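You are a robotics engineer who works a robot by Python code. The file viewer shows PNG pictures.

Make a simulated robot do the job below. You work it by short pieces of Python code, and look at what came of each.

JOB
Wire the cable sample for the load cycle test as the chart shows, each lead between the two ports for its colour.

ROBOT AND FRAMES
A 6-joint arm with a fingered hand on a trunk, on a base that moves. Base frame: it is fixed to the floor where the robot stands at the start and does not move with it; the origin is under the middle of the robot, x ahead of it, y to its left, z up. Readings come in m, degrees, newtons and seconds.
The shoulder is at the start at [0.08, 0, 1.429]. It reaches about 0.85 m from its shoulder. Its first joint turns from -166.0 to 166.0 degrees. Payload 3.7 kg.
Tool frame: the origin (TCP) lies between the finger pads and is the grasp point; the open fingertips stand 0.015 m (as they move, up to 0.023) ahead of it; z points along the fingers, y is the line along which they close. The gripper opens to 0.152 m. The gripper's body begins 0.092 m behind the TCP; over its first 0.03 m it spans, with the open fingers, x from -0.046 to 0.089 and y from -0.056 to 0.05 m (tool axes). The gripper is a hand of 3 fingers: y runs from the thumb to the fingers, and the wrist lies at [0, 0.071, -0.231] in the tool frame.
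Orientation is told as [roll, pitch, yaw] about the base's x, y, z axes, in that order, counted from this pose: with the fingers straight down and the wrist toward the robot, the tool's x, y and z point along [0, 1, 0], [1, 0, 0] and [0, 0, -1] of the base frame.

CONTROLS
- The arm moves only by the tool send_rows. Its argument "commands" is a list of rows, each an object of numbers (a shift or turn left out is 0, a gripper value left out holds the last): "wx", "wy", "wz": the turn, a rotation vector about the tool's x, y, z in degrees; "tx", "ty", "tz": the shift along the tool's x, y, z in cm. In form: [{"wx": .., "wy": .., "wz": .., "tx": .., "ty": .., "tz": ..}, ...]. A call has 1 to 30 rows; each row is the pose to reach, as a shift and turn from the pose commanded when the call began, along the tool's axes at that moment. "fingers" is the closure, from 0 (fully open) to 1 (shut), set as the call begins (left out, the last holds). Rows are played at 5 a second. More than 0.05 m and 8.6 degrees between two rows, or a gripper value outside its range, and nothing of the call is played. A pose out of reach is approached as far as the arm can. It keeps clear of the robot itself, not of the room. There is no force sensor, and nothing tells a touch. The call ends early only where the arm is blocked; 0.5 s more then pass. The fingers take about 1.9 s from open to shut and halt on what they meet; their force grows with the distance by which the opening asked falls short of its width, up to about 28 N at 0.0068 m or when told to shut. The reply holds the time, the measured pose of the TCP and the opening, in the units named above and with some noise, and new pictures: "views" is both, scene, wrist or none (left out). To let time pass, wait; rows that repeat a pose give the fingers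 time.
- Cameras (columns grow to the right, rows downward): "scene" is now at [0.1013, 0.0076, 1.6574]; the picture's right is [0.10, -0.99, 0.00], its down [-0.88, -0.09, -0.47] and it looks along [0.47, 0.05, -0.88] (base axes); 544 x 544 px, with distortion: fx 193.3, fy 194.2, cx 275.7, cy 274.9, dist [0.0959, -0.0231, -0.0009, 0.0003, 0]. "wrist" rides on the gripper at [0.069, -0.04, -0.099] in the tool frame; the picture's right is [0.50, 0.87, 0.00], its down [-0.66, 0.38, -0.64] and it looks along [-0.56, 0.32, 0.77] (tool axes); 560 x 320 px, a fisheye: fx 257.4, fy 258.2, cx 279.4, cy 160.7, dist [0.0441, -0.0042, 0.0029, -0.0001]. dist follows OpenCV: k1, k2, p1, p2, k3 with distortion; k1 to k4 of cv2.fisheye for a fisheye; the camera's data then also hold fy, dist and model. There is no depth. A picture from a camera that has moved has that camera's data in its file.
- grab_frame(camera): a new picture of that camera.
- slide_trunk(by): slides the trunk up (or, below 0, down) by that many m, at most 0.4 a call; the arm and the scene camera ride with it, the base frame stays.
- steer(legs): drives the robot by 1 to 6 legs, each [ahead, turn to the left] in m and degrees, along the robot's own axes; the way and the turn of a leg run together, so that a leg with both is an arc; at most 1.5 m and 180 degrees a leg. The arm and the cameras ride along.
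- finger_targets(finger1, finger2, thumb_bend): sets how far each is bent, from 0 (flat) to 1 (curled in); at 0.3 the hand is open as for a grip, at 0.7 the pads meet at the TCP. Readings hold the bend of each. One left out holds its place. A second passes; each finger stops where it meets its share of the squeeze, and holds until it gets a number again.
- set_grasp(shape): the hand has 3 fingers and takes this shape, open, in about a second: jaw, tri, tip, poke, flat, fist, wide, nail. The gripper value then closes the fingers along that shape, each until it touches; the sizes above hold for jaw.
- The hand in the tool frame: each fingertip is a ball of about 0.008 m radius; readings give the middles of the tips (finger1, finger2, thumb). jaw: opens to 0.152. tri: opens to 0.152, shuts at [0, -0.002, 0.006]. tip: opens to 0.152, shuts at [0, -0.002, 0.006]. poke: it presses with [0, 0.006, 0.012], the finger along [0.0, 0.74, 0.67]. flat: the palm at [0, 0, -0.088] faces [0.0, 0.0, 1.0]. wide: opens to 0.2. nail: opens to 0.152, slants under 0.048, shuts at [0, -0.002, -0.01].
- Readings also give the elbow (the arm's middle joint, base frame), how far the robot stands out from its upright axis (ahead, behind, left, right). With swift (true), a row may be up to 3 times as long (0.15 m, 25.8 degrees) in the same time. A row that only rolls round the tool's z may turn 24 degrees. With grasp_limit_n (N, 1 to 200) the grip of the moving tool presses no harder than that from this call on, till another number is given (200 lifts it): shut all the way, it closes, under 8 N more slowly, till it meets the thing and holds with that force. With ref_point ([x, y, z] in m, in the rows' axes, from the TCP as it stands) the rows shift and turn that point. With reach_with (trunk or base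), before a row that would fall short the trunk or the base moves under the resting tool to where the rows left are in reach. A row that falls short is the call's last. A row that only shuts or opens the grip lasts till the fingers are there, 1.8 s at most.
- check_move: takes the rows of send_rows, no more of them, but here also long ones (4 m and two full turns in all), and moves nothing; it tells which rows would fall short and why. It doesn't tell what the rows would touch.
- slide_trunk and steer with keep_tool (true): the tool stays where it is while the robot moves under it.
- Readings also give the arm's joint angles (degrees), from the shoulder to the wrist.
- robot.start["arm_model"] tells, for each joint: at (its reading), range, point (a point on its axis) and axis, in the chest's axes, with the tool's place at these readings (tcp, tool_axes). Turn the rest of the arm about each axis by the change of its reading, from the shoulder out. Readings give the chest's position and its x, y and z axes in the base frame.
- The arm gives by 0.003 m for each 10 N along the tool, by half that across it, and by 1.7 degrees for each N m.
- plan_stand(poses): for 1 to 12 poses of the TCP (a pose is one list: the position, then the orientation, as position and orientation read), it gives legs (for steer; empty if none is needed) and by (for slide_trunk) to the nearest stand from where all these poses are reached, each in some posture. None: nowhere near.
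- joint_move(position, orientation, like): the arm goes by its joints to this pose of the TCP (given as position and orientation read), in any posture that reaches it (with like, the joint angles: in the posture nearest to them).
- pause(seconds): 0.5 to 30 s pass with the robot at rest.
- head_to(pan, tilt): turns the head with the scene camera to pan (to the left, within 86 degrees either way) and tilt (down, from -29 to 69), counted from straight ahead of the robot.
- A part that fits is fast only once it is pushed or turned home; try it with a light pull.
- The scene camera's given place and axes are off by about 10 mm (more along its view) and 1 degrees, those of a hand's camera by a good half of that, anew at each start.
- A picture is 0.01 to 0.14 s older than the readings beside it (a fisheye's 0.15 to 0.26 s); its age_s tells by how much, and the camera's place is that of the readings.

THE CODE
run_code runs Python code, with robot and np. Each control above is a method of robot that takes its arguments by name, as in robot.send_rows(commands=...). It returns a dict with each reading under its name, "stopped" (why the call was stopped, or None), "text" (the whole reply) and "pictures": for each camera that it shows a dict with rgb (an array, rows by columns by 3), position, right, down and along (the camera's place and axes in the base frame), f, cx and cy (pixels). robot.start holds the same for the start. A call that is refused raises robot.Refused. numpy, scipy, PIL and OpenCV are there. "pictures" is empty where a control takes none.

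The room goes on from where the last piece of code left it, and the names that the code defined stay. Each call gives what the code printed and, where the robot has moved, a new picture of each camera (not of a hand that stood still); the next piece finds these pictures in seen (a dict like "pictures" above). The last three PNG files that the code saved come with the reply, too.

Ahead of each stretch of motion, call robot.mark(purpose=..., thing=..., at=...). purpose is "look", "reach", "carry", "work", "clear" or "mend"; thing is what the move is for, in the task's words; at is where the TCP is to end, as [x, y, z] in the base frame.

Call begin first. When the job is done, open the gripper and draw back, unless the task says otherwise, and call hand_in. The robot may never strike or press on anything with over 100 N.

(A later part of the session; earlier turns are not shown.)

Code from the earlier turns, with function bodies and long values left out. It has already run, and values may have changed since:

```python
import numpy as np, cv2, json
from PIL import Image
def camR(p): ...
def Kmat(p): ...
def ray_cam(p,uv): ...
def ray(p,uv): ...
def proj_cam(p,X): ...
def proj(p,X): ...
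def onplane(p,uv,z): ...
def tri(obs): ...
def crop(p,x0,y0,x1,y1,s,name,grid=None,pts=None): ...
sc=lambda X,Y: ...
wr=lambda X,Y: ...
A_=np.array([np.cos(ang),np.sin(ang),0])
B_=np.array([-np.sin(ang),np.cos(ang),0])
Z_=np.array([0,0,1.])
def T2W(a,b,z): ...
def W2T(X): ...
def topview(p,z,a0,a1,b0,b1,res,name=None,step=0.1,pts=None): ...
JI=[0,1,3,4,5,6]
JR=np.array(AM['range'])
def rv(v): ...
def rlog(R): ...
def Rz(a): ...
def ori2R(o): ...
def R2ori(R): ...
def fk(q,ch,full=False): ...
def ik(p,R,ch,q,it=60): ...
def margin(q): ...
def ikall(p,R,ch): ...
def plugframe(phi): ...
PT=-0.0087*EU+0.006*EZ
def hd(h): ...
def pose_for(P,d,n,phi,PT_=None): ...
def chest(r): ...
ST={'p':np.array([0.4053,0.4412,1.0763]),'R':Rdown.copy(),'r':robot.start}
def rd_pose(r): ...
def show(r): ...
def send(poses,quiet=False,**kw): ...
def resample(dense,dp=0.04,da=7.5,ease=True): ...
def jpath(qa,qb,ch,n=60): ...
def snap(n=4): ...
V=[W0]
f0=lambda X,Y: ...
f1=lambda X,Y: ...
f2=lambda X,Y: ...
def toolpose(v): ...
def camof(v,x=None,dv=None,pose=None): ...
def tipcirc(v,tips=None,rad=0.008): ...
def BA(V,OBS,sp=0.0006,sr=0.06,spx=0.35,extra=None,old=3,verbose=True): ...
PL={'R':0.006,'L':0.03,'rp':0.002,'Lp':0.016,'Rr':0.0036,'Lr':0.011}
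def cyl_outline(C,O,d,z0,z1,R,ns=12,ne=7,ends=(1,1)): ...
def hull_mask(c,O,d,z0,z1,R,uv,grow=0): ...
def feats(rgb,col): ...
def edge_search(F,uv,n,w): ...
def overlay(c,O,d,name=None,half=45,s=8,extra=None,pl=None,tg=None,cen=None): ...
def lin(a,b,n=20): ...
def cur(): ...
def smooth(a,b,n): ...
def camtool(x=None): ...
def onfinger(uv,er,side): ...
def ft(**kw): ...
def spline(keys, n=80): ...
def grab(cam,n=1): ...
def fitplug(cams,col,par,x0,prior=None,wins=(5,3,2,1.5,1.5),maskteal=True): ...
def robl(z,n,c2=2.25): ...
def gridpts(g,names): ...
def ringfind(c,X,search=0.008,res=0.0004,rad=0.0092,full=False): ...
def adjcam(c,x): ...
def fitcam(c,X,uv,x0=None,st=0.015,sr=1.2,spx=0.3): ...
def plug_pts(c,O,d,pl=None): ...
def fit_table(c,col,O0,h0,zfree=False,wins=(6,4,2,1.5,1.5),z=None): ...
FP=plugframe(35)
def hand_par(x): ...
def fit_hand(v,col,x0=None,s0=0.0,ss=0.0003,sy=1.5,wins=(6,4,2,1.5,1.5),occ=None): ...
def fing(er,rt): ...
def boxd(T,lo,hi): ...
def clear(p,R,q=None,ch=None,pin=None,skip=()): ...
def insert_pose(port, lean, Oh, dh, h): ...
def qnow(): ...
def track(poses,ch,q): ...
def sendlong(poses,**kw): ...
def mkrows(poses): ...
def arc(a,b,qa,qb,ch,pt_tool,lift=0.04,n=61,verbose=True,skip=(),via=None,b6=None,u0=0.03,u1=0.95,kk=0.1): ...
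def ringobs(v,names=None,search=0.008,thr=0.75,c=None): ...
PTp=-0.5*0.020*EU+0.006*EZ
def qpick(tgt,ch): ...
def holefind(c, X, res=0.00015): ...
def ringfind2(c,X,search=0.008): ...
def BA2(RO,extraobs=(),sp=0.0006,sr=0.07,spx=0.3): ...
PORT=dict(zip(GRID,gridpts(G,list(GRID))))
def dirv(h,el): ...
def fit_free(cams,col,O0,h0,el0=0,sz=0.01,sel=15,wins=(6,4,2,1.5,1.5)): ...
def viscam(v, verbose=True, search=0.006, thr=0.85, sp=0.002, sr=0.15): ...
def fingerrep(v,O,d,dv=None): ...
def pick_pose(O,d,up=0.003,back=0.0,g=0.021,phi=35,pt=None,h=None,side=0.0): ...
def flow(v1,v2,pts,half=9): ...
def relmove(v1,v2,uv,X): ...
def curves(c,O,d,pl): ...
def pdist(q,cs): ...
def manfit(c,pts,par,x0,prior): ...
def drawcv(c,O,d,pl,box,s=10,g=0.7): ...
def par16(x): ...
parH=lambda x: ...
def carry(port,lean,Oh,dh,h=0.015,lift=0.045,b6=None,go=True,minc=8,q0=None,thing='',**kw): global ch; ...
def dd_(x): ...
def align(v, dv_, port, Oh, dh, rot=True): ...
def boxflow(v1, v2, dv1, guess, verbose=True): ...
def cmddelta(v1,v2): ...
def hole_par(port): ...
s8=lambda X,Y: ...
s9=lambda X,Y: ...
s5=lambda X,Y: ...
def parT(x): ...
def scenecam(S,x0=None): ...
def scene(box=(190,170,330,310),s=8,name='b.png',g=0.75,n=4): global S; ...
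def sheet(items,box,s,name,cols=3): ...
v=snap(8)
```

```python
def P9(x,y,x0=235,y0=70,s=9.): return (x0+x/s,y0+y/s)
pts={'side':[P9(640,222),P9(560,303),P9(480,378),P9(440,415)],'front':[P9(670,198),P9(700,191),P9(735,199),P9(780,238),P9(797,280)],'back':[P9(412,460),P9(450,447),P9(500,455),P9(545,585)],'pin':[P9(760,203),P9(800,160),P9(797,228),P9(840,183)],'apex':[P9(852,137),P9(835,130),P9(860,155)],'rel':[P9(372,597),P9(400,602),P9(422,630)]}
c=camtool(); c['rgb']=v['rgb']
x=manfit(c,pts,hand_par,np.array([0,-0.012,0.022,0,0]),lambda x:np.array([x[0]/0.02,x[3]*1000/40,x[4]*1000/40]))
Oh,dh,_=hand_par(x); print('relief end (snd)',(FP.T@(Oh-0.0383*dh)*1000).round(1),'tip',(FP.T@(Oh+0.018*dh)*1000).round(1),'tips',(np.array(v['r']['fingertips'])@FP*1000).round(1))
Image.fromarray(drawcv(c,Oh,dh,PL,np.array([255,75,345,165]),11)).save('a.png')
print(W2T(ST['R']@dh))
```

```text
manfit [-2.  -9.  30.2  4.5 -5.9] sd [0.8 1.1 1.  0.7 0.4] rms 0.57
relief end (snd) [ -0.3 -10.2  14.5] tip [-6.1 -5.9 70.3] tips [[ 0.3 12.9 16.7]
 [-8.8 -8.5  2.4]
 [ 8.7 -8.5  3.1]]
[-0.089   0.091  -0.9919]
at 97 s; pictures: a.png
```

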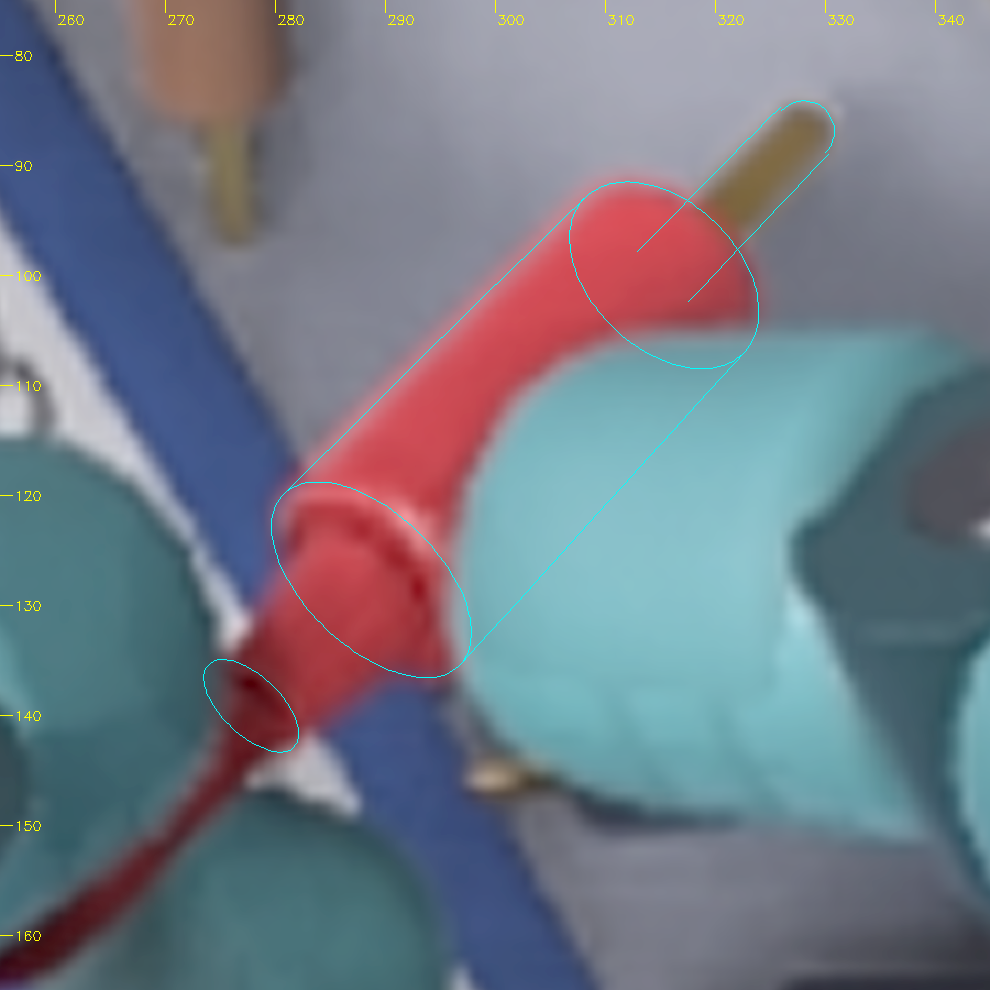

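```python
ch=chest(ST['r']); tipT=Oh+PL['Lp']*dh
tgt=insert_pose(PORT['OUT+'],185,Oh,dh,0.012); p0,R0=cur()
mid1=(p0+0.05*Z_+0.01*A_,R0); mid2=(tgt[0]+0.02*Z_-0.07*A_,tgt[1])
D=spline([cur(),mid1,mid2,(tgt[0]+0.012*Z_-0.012*A_,tgt[1]),tgt]); Q=track(D,ch,qnow()); print(Q[-1].round(0),min(margin(q) for q in Q))
cl=[clear(p,R,q,ch,tipT) for (p,R),q in zip(D,Q)]; print({k:min(c[k]+(i,) for i,c in enumerate(cl)) for k in cl[0]})
rs=resample(D,dp=0.03); print(len(rs),robot.check_move(commands=mkrows(rs))['text'].split('\n')[0])
robot.mark(purpose='carry',thing='red lead plug to OUT+',at=tgt[0].tolist())
send(rs+[tgt]); v=snap(6); V.append(v); c,dv,ob=viscam(v)
crop(v,255,55,365,165,9,'a.png',10,pts=[proj(c,PORT['OUT+'])[0]]);
```

```text
IK fail [0.5895 0.6298 0.9736]
IK fail [0.5933 0.6298 0.9737]
IK fail [0.5973 0.6297 0.9738]
IK fail [0.6014 0.6296 0.974 ]
IK fail [0.6057 0.6296 0.9741]
IK fail [0.6101 0.6295 0.9742]
IK fail [0.6146 0.6294 0.9743]
IK fail [0.6192 0.6293 0.9744]
IK fail [0.6238 0.6293 0.9745]
IK fail [0.6284 0.6292 0.9745]
IK fail [0.633  0.6291 0.9746]
IK fail [0.6376 0.6291 0.9747]
IK fail [0.6421 0.629  0.9747]
IK fail [0.6466 0.6289 0.9748]
IK fail [0.6509 0.6289 0.9748]
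IK fail [0.6552 0.6288 0.9749]
IK fail [0.6593 0.6288 0.9749]
IK fail [0.6632 0.6287 0.9749]
IK fail [0.6669 0.6287 0.9749]
IK fail [0.6704 0.6287 0.9749]
IK fail [0.6737 0.6287 0.9749]
IK fail [0.6769 0.6287 0.9749]
IK fail [0.6802 0.6286 0.9748]
IK fail [0.6835 0.6286 0.9747]
IK fail [0.6869 0.6286 0.9745]
IK fail [0.6902 0.6286 0.9742]
IK fail [0.6935 0.6286 0.974 ]
IK fail [0.6968 0.6286 0.9736]
IK fail [0.7001 0.6286 0.9733]
IK fail [0.7033 0.6286 0.9729]
IK fail [0.7065 0.6286 0.9725]
IK fail [0.7095 0.6286 0.972 ]
IK fail [0.7125 0.6286 0.9715]
IK fail [0.7154 0.6286 0.971 ]
IK fail [0.7181 0.6286 0.9705]
IK fail [0.7207 0.6287 0.9699]
IK fail [0.7231 0.6287 0.9694]
IK fail [0.7253 0.6287 0.9688]
IK fail [0.7274 0.6287 0.9682]
IK fail [0.7293 0.6287 0.9676]
IK fail [0.7309 0.6287 0.967 ]
IK fail [0.7324 0.6287 0.9663]
IK fail [0.7339 0.6287 0.9655]
IK fail [0.7353 0.6287 0.9646]
IK fail [0.7366 0.6287 0.9636]
IK fail [0.7378 0.6287 0.9626]
IK fail [0.739  0.6287 0.9614]
IK fail [0.74   0.6287 0.9602]
IK fail [0.741  0.6287 0.9589]
IK fail [0.7418 0.6287 0.9576]
IK fail [0.7425 0.6287 0.9563]
IK fail [0.7431 0.6287 0.9549]
[ -21.   80.    0.   12.   -8. -126.   -5.] -33.57840128758764
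{'table': (30, 24, 0), 'box': (10, 24, 79), 'chart': (63, 12, 79)}
9 every row is in reach
t 99.3 stopped None tcp [0.743  0.6289 0.9515] err mm [-0.1  0.3 -3.4] rot [-0.  -0.1  0.1] q [-30.0, 50.4, 0.0, 57.4, -62.8, -73.0, -84.6] w 0.0121 bend [0.64, 0.69, 0.7] chz 1.2449
ports ['OUT-', 'OUT+'] dv [-1.6 -0.9  0.8] [-0.01 -0.01  0.03] res 0.093 actual-cmd [-1.1  0.4 -1.7]
at 99 s; pictures: scene, wrist, a.png
```

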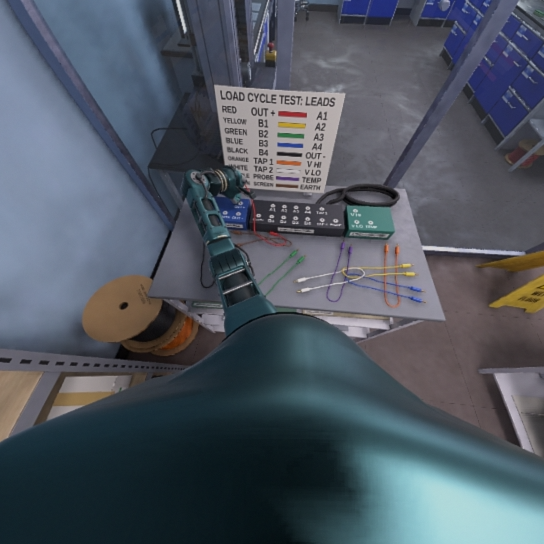

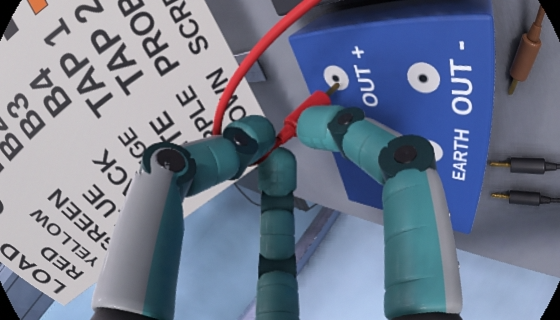

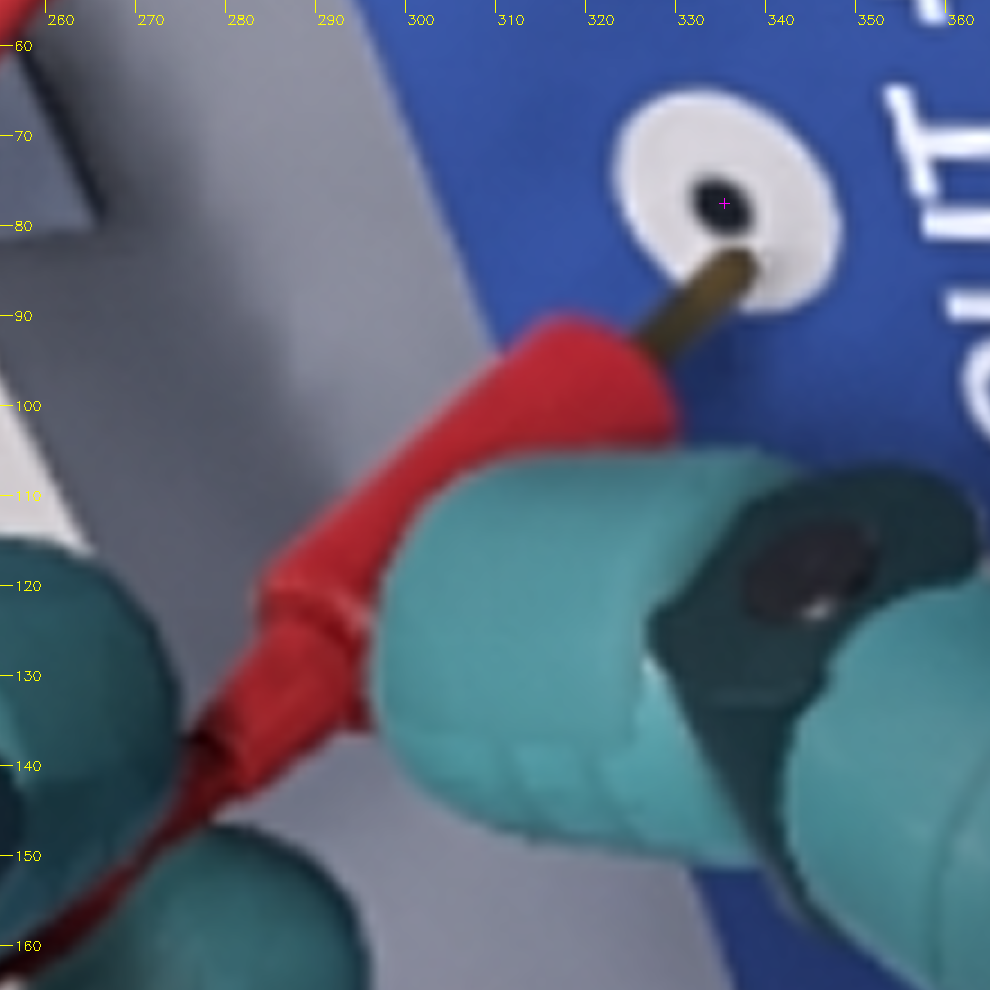

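```python
print(JR,JI)
P9=lambda x,y:(255+x/9,55+y/9)
pts={'side':[P9(500,357),P9(420,425),P9(340,493),P9(280,548)],'front':[P9(545,322),P9(575,315),P9(610,322),P9(655,358),P9(678,400)],'back':[P9(258,590),P9(300,585),P9(345,598),P9(365,728)],'pin':[P9(645,322),P9(700,272),P9(675,353),P9(735,300)],'apex':[P9(750,252),P9(733,248),P9(757,272)],'rel':[P9(190,737),P9(220,742),P9(243,775)]}
ct=camtool(); ct['rgb']=v['rgb']
xh=manfit(ct,pts,hand_par,np.array([0,-0.012,0.022,0,0]),lambda x:np.array([x[0]/0.02,x[3]*1000/40,x[4]*1000/40]))
Oh,dh,_=hand_par(xh); print('relief end (snd)',(FP.T@(Oh-0.0383*dh)*1000).round(1),'tip',(FP.T@(Oh+0.018*dh)*1000).round(1))
p,R=toolpose(v); p=p+dv[:3]; print('tip-port',W2T(p+R@(Oh+0.018*dh)-PORT['OUT+'])*1000,'dir',W2T(R@dh))
Image.fromarray(drawcv(ct,Oh,dh,PL,np.array([260,60,350,150]),11)).save('a.png')
```

```text
[[-164.  164.]
 [ -66.  124.]
 [   0.    0.]
 [   2.  147.]
 [-164.  164.]
 [-115.   55.]
 [-172.  172.]] [0, 1, 3, 4, 5, 6]
manfit [-1.  -5.4 29.4 11.1 -5.2] sd [0.6 0.9 0.8 0.8 0.4] rms 0.67
relief end (snd) [ 0.4 -8.4 13.9] tip [-4.6  2.4 68.9]
tip-port [-9.0695 -1.7196 11.169 ] dir [-0.1112 -0.0234 -0.9935]
at 99 s; pictures: a.png
```

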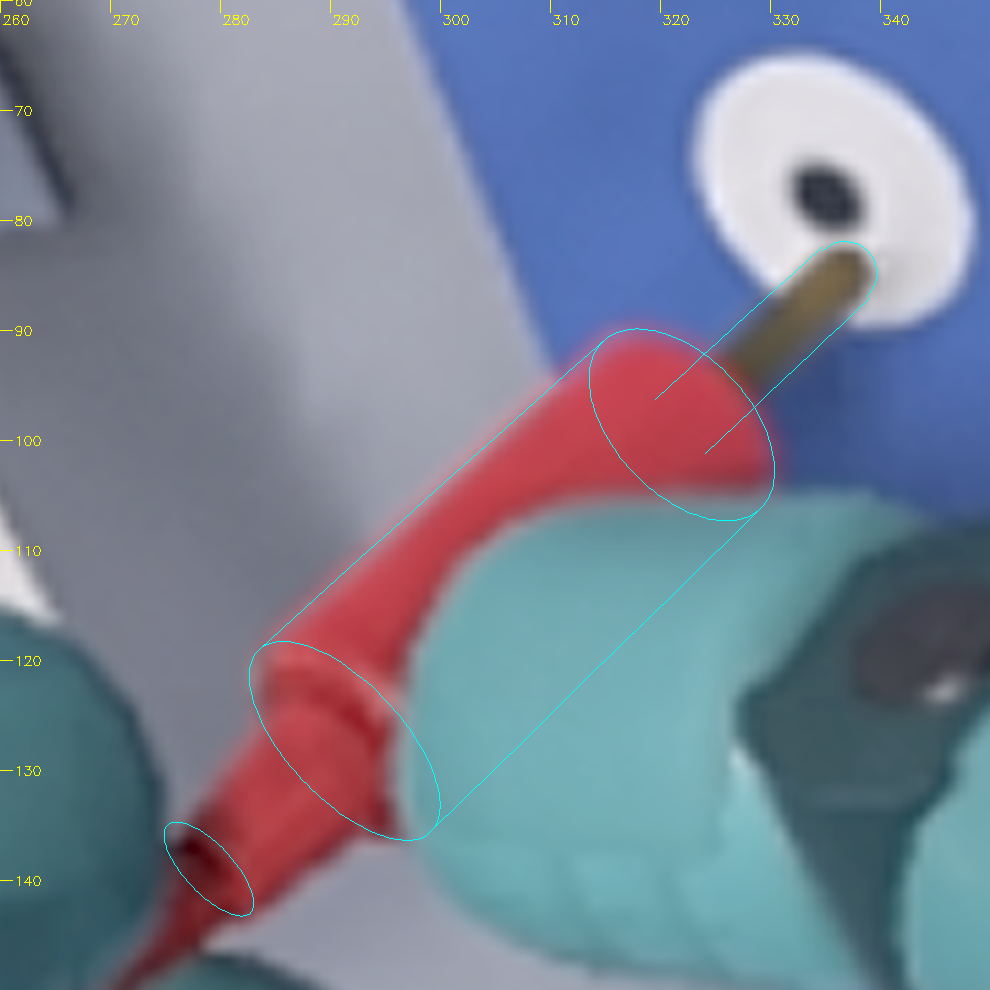

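```python
am=robot.start['arm_model']; print(am.keys() if isinstance(am,dict) else am)
for cand in (np.array(am['tool_axes']),np.array(am['tool_axes']).T):
    R0=cand; pp,RR=fk(qnow(),chest(ST['r'])); pr,Rr_=rd_pose(ST['r']); e_=np.degrees(np.linalg.norm(rlog(RR@Rr_.T))); print((pp-pr).round(4),e_)
    if e_<2: keep=cand
U_,_,Vt_=np.linalg.svd(keep); R0=U_@Vt_
import types,dis,builtins
def used_globals():
    out=set()
    def walk(co):
        for ins in dis.get_instructions(co):
            if ins.opname=='LOAD_GLOBAL': out.add(ins.argval)
        for k in co.co_consts:
            if isinstance(k,types.CodeType): walk(k)
    for n,f in list(globals().items()):
        if isinstance(f,types.FunctionType) and f.__globals__ is globals(): walk(f.__code__)
    return sorted(n for n in out if n in globals() and not callable(globals()[n]) and not isinstance(globals()[n],types.ModuleType))
print(used_globals())
```

```text
dict_keys(['at', 'range', 'point', 'axis', 'slides', 'tcp', 'tool_axes'])
[ 0.     -0.0006  0.0014] 0.0989350065557026
[ 0.     -0.0006  0.0014] 0.09079388778746213
['A_', 'B_', 'CAL', 'ES', 'EU', 'EZ', 'FP', 'G', 'GRID', 'HC', 'HR', 'JA', 'JI', 'JP', 'JR', 'LOG', 'PL', 'PLUGGED', 'PORT', 'PORTN', 'PT', 'PTS', 'PTp', 'R0', 'RC0', 'Rdown', 'S', 'ST', 'TC0', 'TCP0', 'V', 'ZB', 'ZT', 'Z_', 'ch', 'ct', 'pl', 'q0', 'robot', 't']
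at 99 s; pictures: none, as the robot has not moved
```

```python
F=align(v,dv,'OUT+',Oh,dh); tg=F(0.002)
robot.mark(purpose='carry',thing='red lead plug to OUT+',at=F(-0.018)[0].tolist())
send(smooth(cur(),F(0.005),3)+[tg,tg]); v=snap(6); V.append(v); c,dv,ob=viscam(v)
p,R=toolpose(v); p=p+dv[:3]; ct=camtool(); ct['rgb']=v['rgb']
o=drawcv(ct,Oh,dh,PL,np.array([260,60,360,150]),10); u_=proj(c,PORT['OUT+'])[0]; cv2.drawMarker(o,tuple(int(z) for z in (u_-[260,60])*10),(255,0,255),cv2.MARKER_CROSS,10,1); Image.fromarray(o).save('a.png')
print('tip-port',W2T(p+R@(Oh+0.018*dh)-PORT['OUT+'])*1000)
```

```text
t 100.5 stopped None tcp [0.744  0.6285 0.9421] err mm [-0.4 -0.3 -2.9] rot [-0.1 -0.2  0.1] q [-30.5, 45.9, 0.0, 60.2, -67.5, -69.6, -77.2] w 0.0121 bend [0.64, 0.69, 0.7] chz 1.2449
ports ['OUT-', 'OUT+'] dv [-1.5 -0.   3.1] [-0.02 -0.04  0.06] res 0.213 actual-cmd [-1.1  0.6  0.2]
tip-port [-0.0433 -0.0276  3.9378]
at 101 s; pictures: scene, wrist, a.png
```

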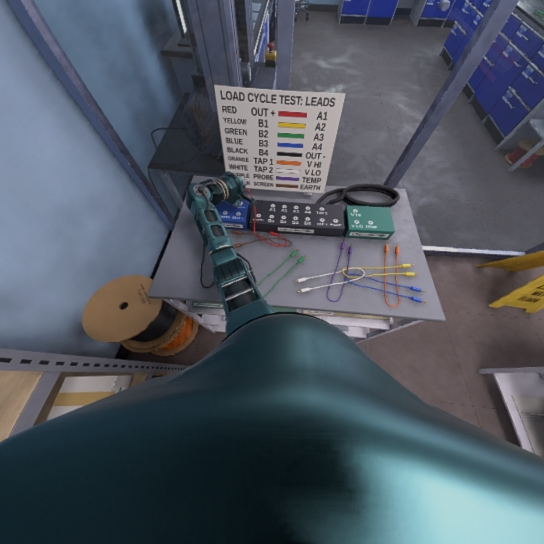

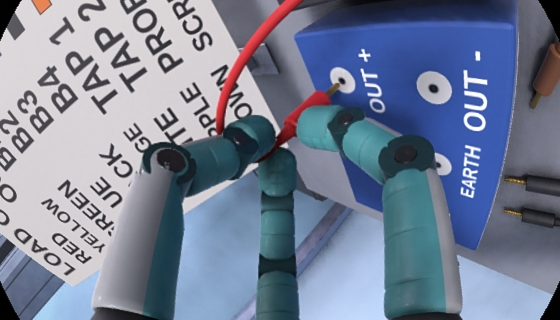

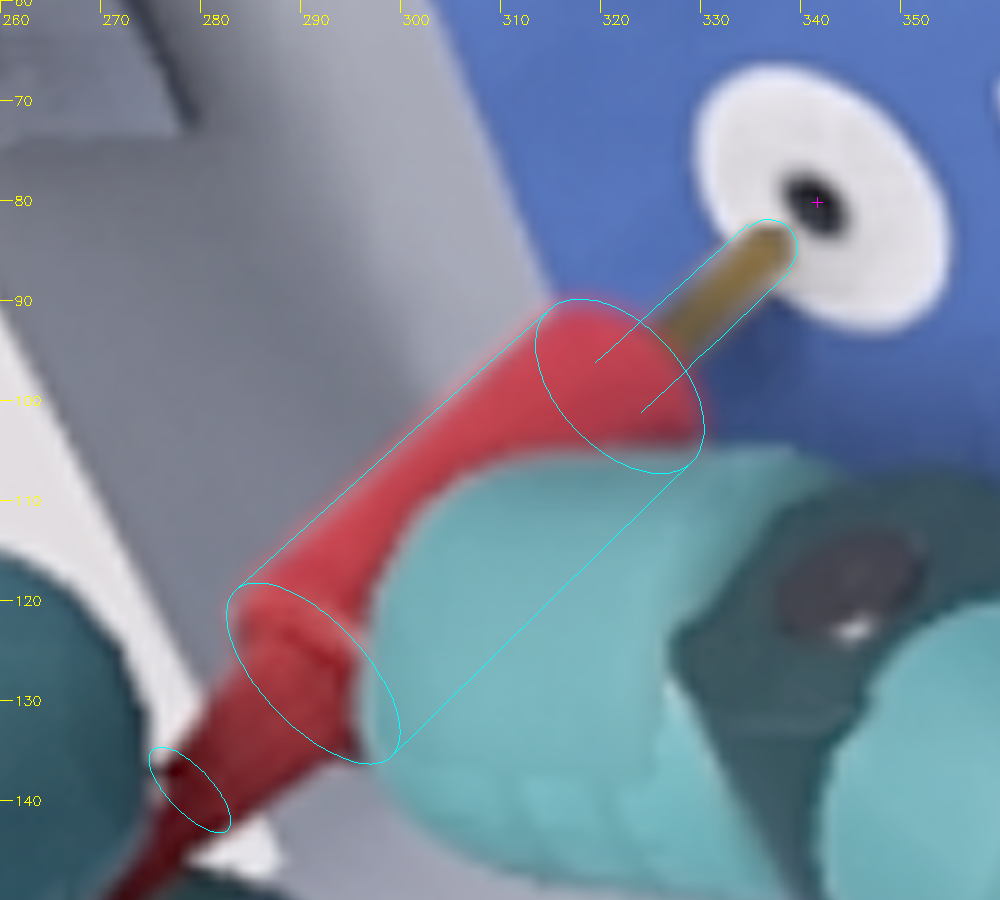

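```python
def look(box=(260,55,370,155),s=8,name='a.png',ov=True):
    global v,c,dv,ob
    v=snap(6); V.append(v); c,dv,ob=viscam(v); ct=camtool(); ct['rgb']=v['rgb']
    o=drawcv(ct,Oh,dh,PL,np.array(box),s) if ov else (255*(crop(v,*box,s,None,10)/255.)**0.7).astype(np.uint8)
    if name: Image.fromarray(o).save(name)
    return o
robot.mark(purpose='work',thing='red lead plug into OUT+',at=F(-0.018)[0].tolist())
send([F(-0.002),F(-0.006),F(-0.009),F(-0.009)]); look(); print(ST['r']['fingertips'])
```

```text
t 101.4 stopped None tcp [0.7443 0.6282 0.9347] err mm [-0.2 -0.6  0.7] rot [-0.  -0.4  0. ] q [-30.6, 45.7, 0.0, 58.7, -68.2, -69.0, -75.4] w 0.0121 bend [0.64, 0.69, 0.7] chz 1.2439
ports ['OUT-'] dv [-0.2 -0.3 -0.3] [-0.  0.  0.] res 0.003 actual-cmd [-1.7  1.1  1.1]
[[0.0176, 0.0098, 0.0063], [-0.0092, 0.0048, 0.0068], [-0.0001, -0.0101, 0.0074]]
at 102 s; pictures: scene, wrist, a.png
```

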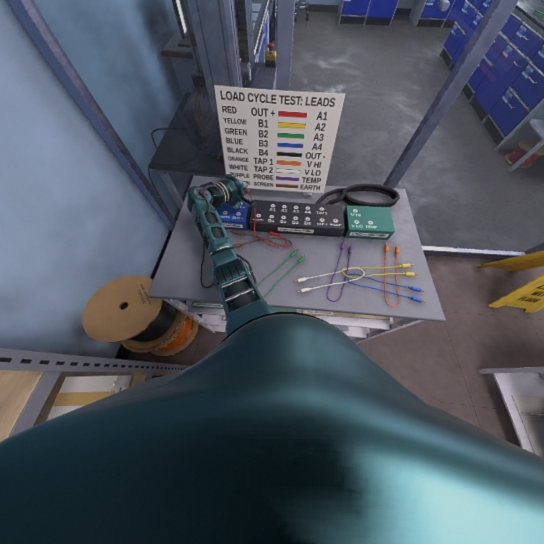

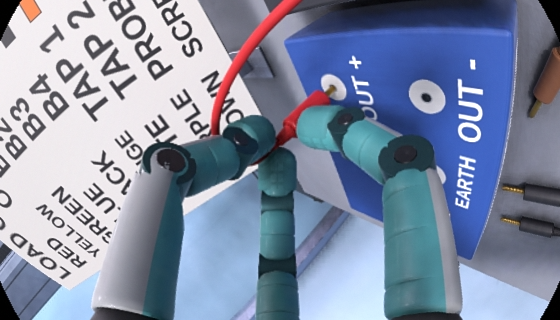

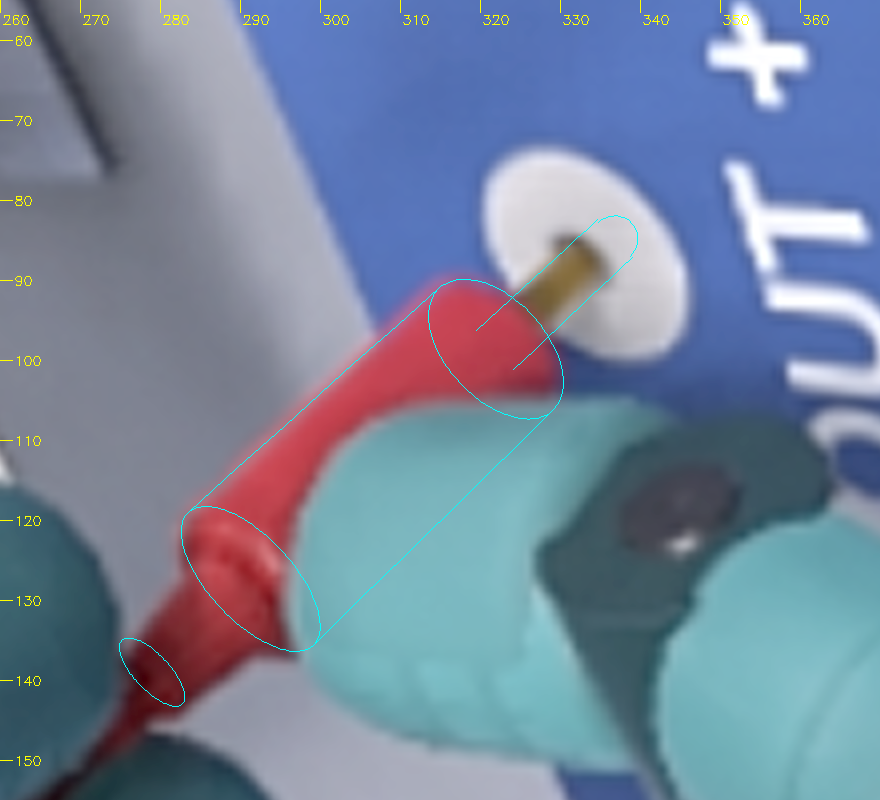

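```python
send([F(-0.0125),F(-0.016),F(-0.016)]); look(); print(ST['r']['fingertips'])
```

```text
t 102.4 stopped None tcp [0.7445 0.6284 0.9273] err mm [ 0.1 -0.4  0.3] rot [-0.  -0.4  0.1] q [-30.5, 45.6, 0.0, 57.4, -68.7, -68.3, -73.9] w 0.0121 bend [0.64, 0.69, 0.7] chz 1.2438
ports ['OUT-'] dv [-1.5  0.3 -0.4] [ 0.  0. -0.] res 0.018 actual-cmd [-1.3 -0.5  1.8]
[[0.0176, 0.0098, 0.0063], [-0.0092, 0.0048, 0.0068], [-0.0001, -0.0101, 0.0074]]
at 103 s; pictures: scene, wrist, a.png
```

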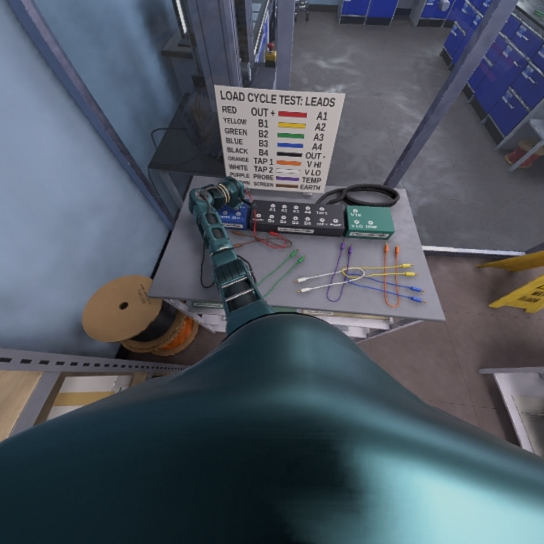

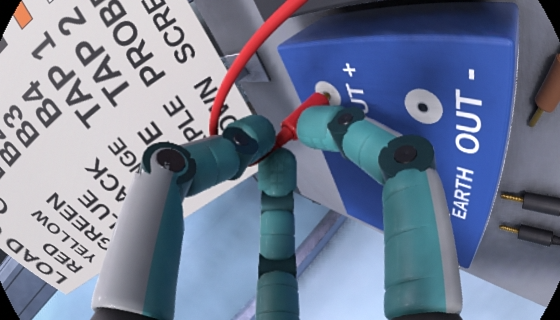

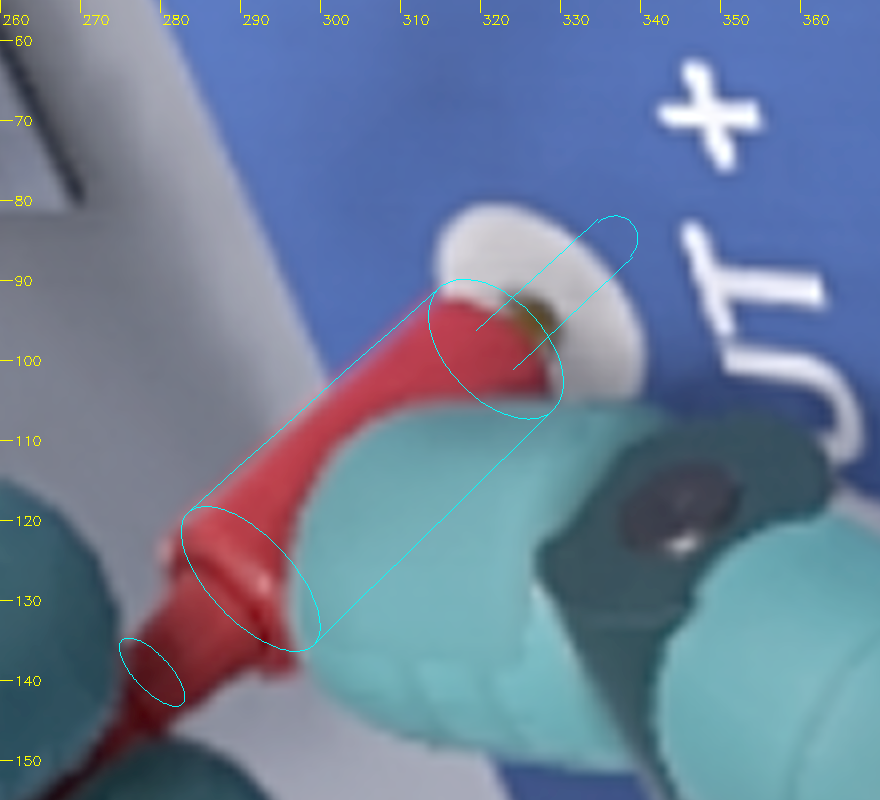

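```python
send([F(-0.0195),F(-0.023),F(-0.023)]); look(); print(ST['r']['fingertips'])
```

```text
t 103.6 stopped None tcp [0.7444 0.6283 0.9228] err mm [-0.  -0.4  2.8] rot [-0.1 -0.4  0.3] q [-30.5, 45.5, 0.0, 56.2, -69.2, -67.8, -72.6] w 0.0118 bend [0.64, 0.69, 0.7] chz 1.2438
ports ['OUT-'] dv [-0.5 -0.2 -0.4] [-0.  0.  0.] res 0.006 actual-cmd [-1.6 -0.2  3.1]
[[0.0176, 0.0098, 0.0063], [-0.008, 0.005, 0.0066], [-0.0001, -0.0101, 0.0074]]
at 104 s; pictures: scene, wrist, a.png
```

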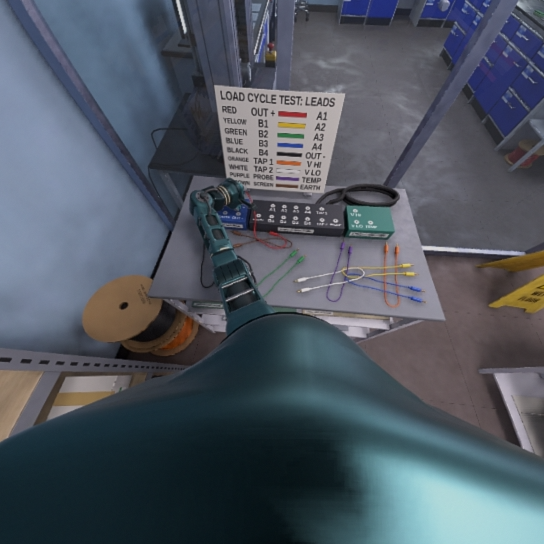

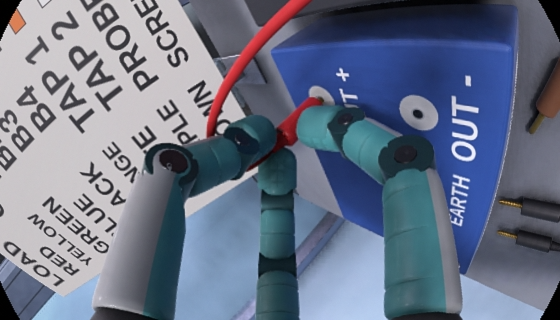

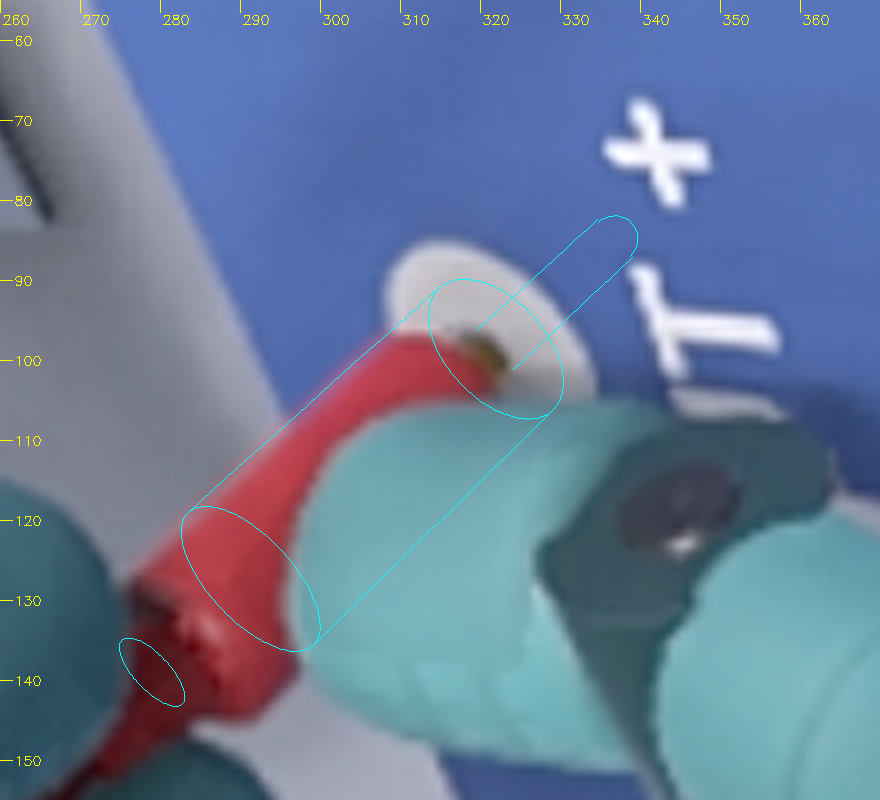

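```python
send([F(-0.027),F(-0.031),F(-0.031)]); look(); print(ST['r']['fingertips'])
```

```text
t 104.4 stopped None tcp [0.7455 0.6292 0.92  ] err mm [1.  0.4 8. ] rot [ 0.  -0.9  0.2] q [-30.5, 45.6, 0.0, 55.0, -70.0, -67.2, -71.0] w 0.0114 bend [0.64, 0.69, 0.7] chz 1.2447
ports ['OUT-'] dv [-0.9  0.2 -0.2] [ 0.  0. -0.] res 0.009 actual-cmd [-0.3  0.7  7. ]
[[0.0176, 0.0098, 0.0063], [-0.008, 0.005, 0.0066], [-0.0001, -0.0096, 0.0068]]
at 105 s; pictures: scene, wrist, a.png
```

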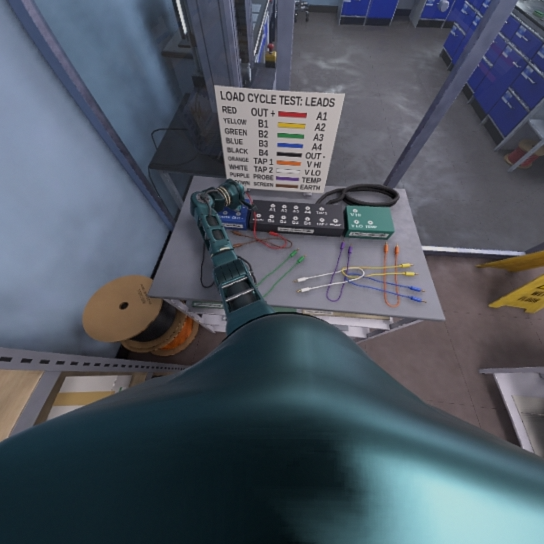

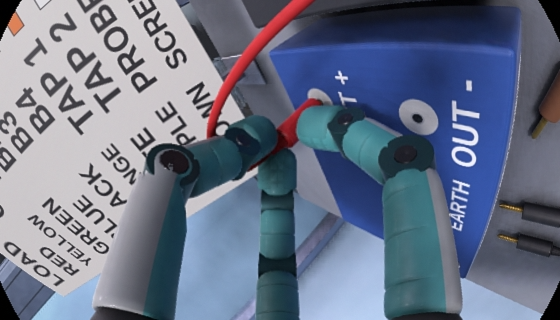

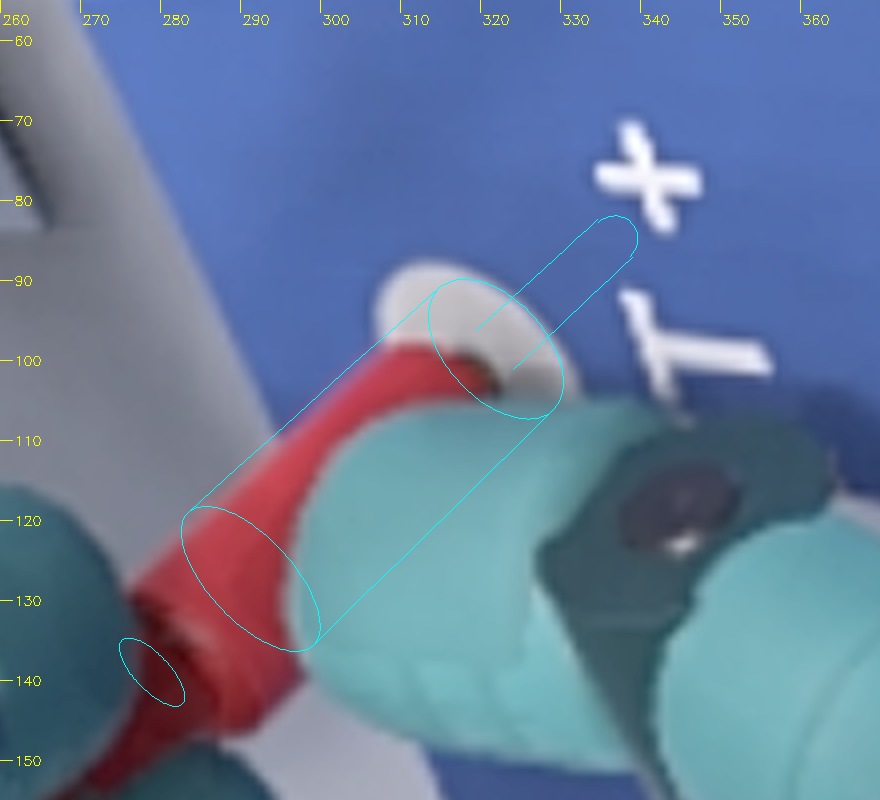

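```python
sheet([V[i] for i in (-4,-3,-2,-1)],(265,75,345,160),10,'a.png',2)
for i in (-4,-3,-2,-1):
    cc,dv_,_=viscam(V[i],False); p,R=toolpose(V[i]); p=p+dv_[:3]; t_=np.array(V[i]['r']['fingertips']); tw=p+t_@R.T
    print((W2T(tw-PORT['OUT+'])*1000).round(1).tolist(),proj(cc,PORT['OUT+']).round(1))
```

```text
[[-20.9, -1.3, 43.3], [-3.6, 10.7, 60.7], [-2.2, -6.7, 61.5]] [[332.3  87.4]]
[[-20.5, -2.9, 37.0], [-3.1, 9.1, 54.4], [-1.8, -8.3, 55.2]] [[327.7  95. ]]
[[-20.7, -2.6, 31.3], [-4.3, 8.8, 48.0], [-2.1, -8.1, 49.5]] [[321.7  99.7]]
[[-19.2, -1.6, 27.1], [-3.0, 9.7, 44.0], [-1.4, -6.7, 45.7]] [[319.4 102.2]]
at 105 s; pictures: a.png
```

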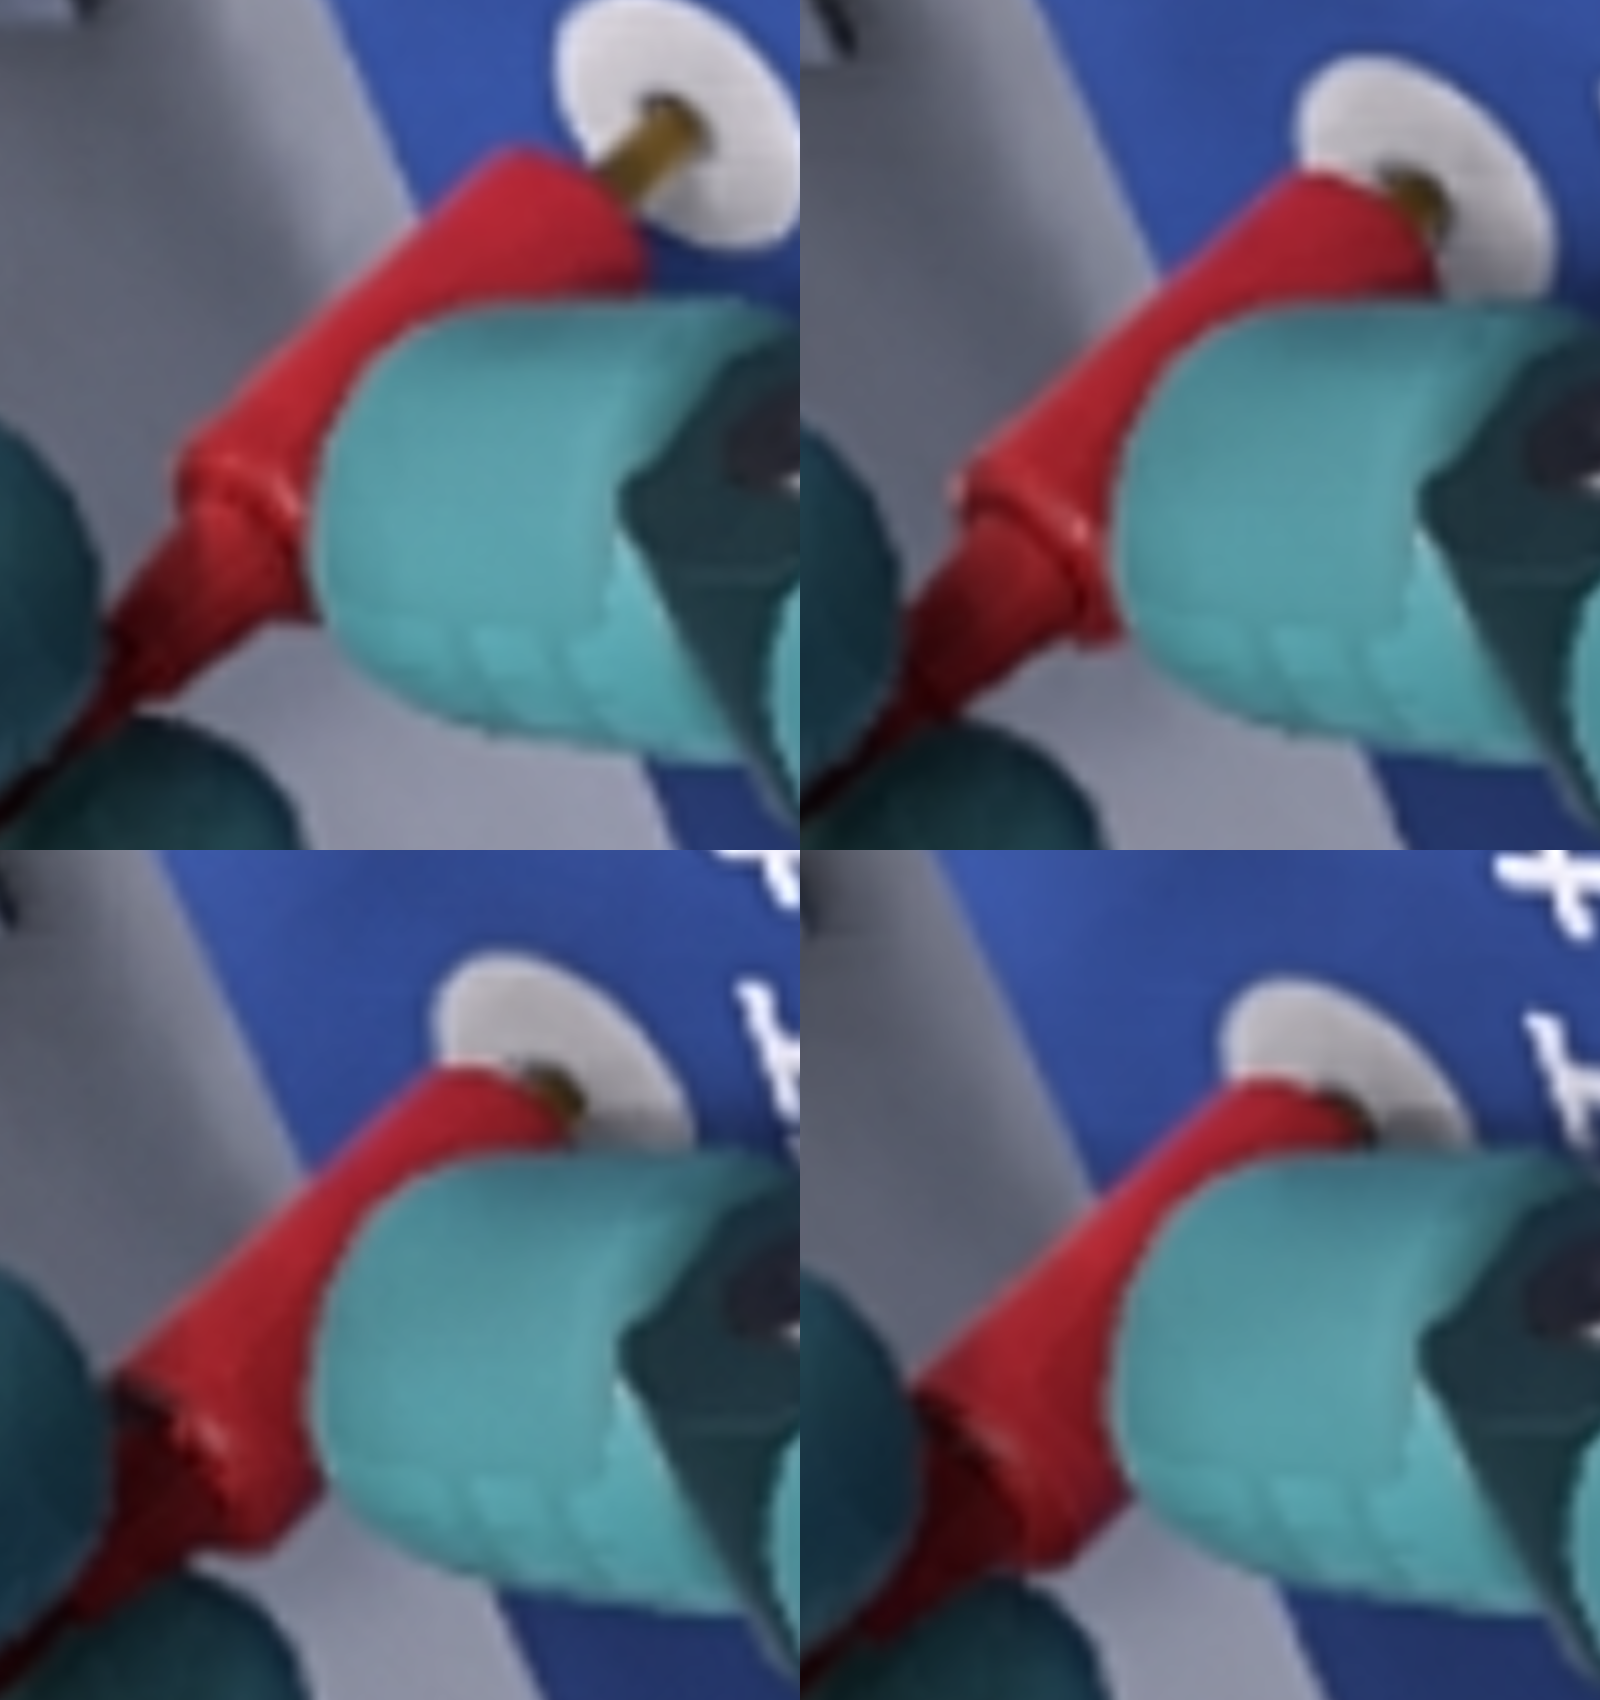

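```python
def holefit(v,port,pts,ring,org=(0,0),s=1.,x0=(0,0,0.01)):
    cc,dv_,_=viscam(v,False); T=lambda q:(org[0]+q[0]/s,org[1]+q[1]/s); th=np.linspace(0,2*np.pi,121)
    par=hole_par(port)
    def pri(x):
        C=PORT[port]+x[3]*A_+x[4]*B_; cv=[proj(cc,C+0.00985*(np.outer(np.cos(th),A_)+np.outer(np.sin(th),B_)))]
        return np.r_[[pdist(np.array(T(q)),cv)/0.3 for q in ring],x[3]/0.002,x[4]/0.002,x[0]/0.02,x[1]/0.02]
    return manfit(cc,{k:[T(q) for q in pts[k]] for k in pts},par,np.r_[x0,0,0],pri),cc
dat=[(-4,{'side':[(470,172),(400,235),(300,335),(210,425)],'front':[(520,148),(560,158),(600,182),(640,235)],'back':[(178,475),(300,618)]},[(555,60),(580,10),(740,40),(790,228),(740,252),(660,232)]),
(-3,{'side':[(480,185),(400,258),(300,348),(200,445)],'front':[(520,172),(560,185),(600,215),(630,255)],'back':[(152,492),(290,645)]},[(498,130),(520,75),(570,55),(640,72),(710,135),(750,210),(755,255)]),
(-2,{'side':[(420,235),(330,318),(220,425),(130,508),(300,660)],'front':[(465,217),(510,228),(550,258),(570,285)],'back':[(110,535),(245,702)]},[(432,170),(455,120),(505,102),(570,120),(640,175),(680,240),(692,285)]),
(-1,{'side':[(430,240),(340,325),(230,430),(130,525),(310,675)],'front':[(470,228),(520,242),(555,272)],'back':[(115,552),(250,718)]},[(425,175),(445,140),(490,127),(550,140),(610,185),(650,240),(668,285)])]
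for i,pp,rg in dat: xx,cc=holefit(V[i],'OUT+',pp,rg,(265,75),10.)
O_,d_,_=hole_par('OUT+')(xx); a1=drawcv(cc,O_,d_,PL,np.array([265,75,345,160]),10)
a2=drawcv(cc,PORT['OUT+']+xx[3]*A_+xx[4]*B_,-Z_,PL,np.array([265,75,345,160]),10); Image.fromarray(np.hstack([a1,a2])).save('a.png')
```

```text
manfit [ 5.1  1.8  4.  -0.5 -0.1] sd [3.5 2.3 1.4 0.2 0.1] rms 0.27
manfit [-3.7 -2.9 11.5  0.1 -0.3] sd [5.4 3.5 1.1 0.1 0.1] rms 0.3
manfit [ 0.1 -1.9 12.1  0.4 -0.2] sd [3.5 2.5 0.7 0.1 0.1] rms 0.26
manfit [-2.5 -4.  14.5 -0.4 -0. ] sd [2.4 1.6 0.4 0.1 0.1] rms 0.23
at 105 s; pictures: a.png
```

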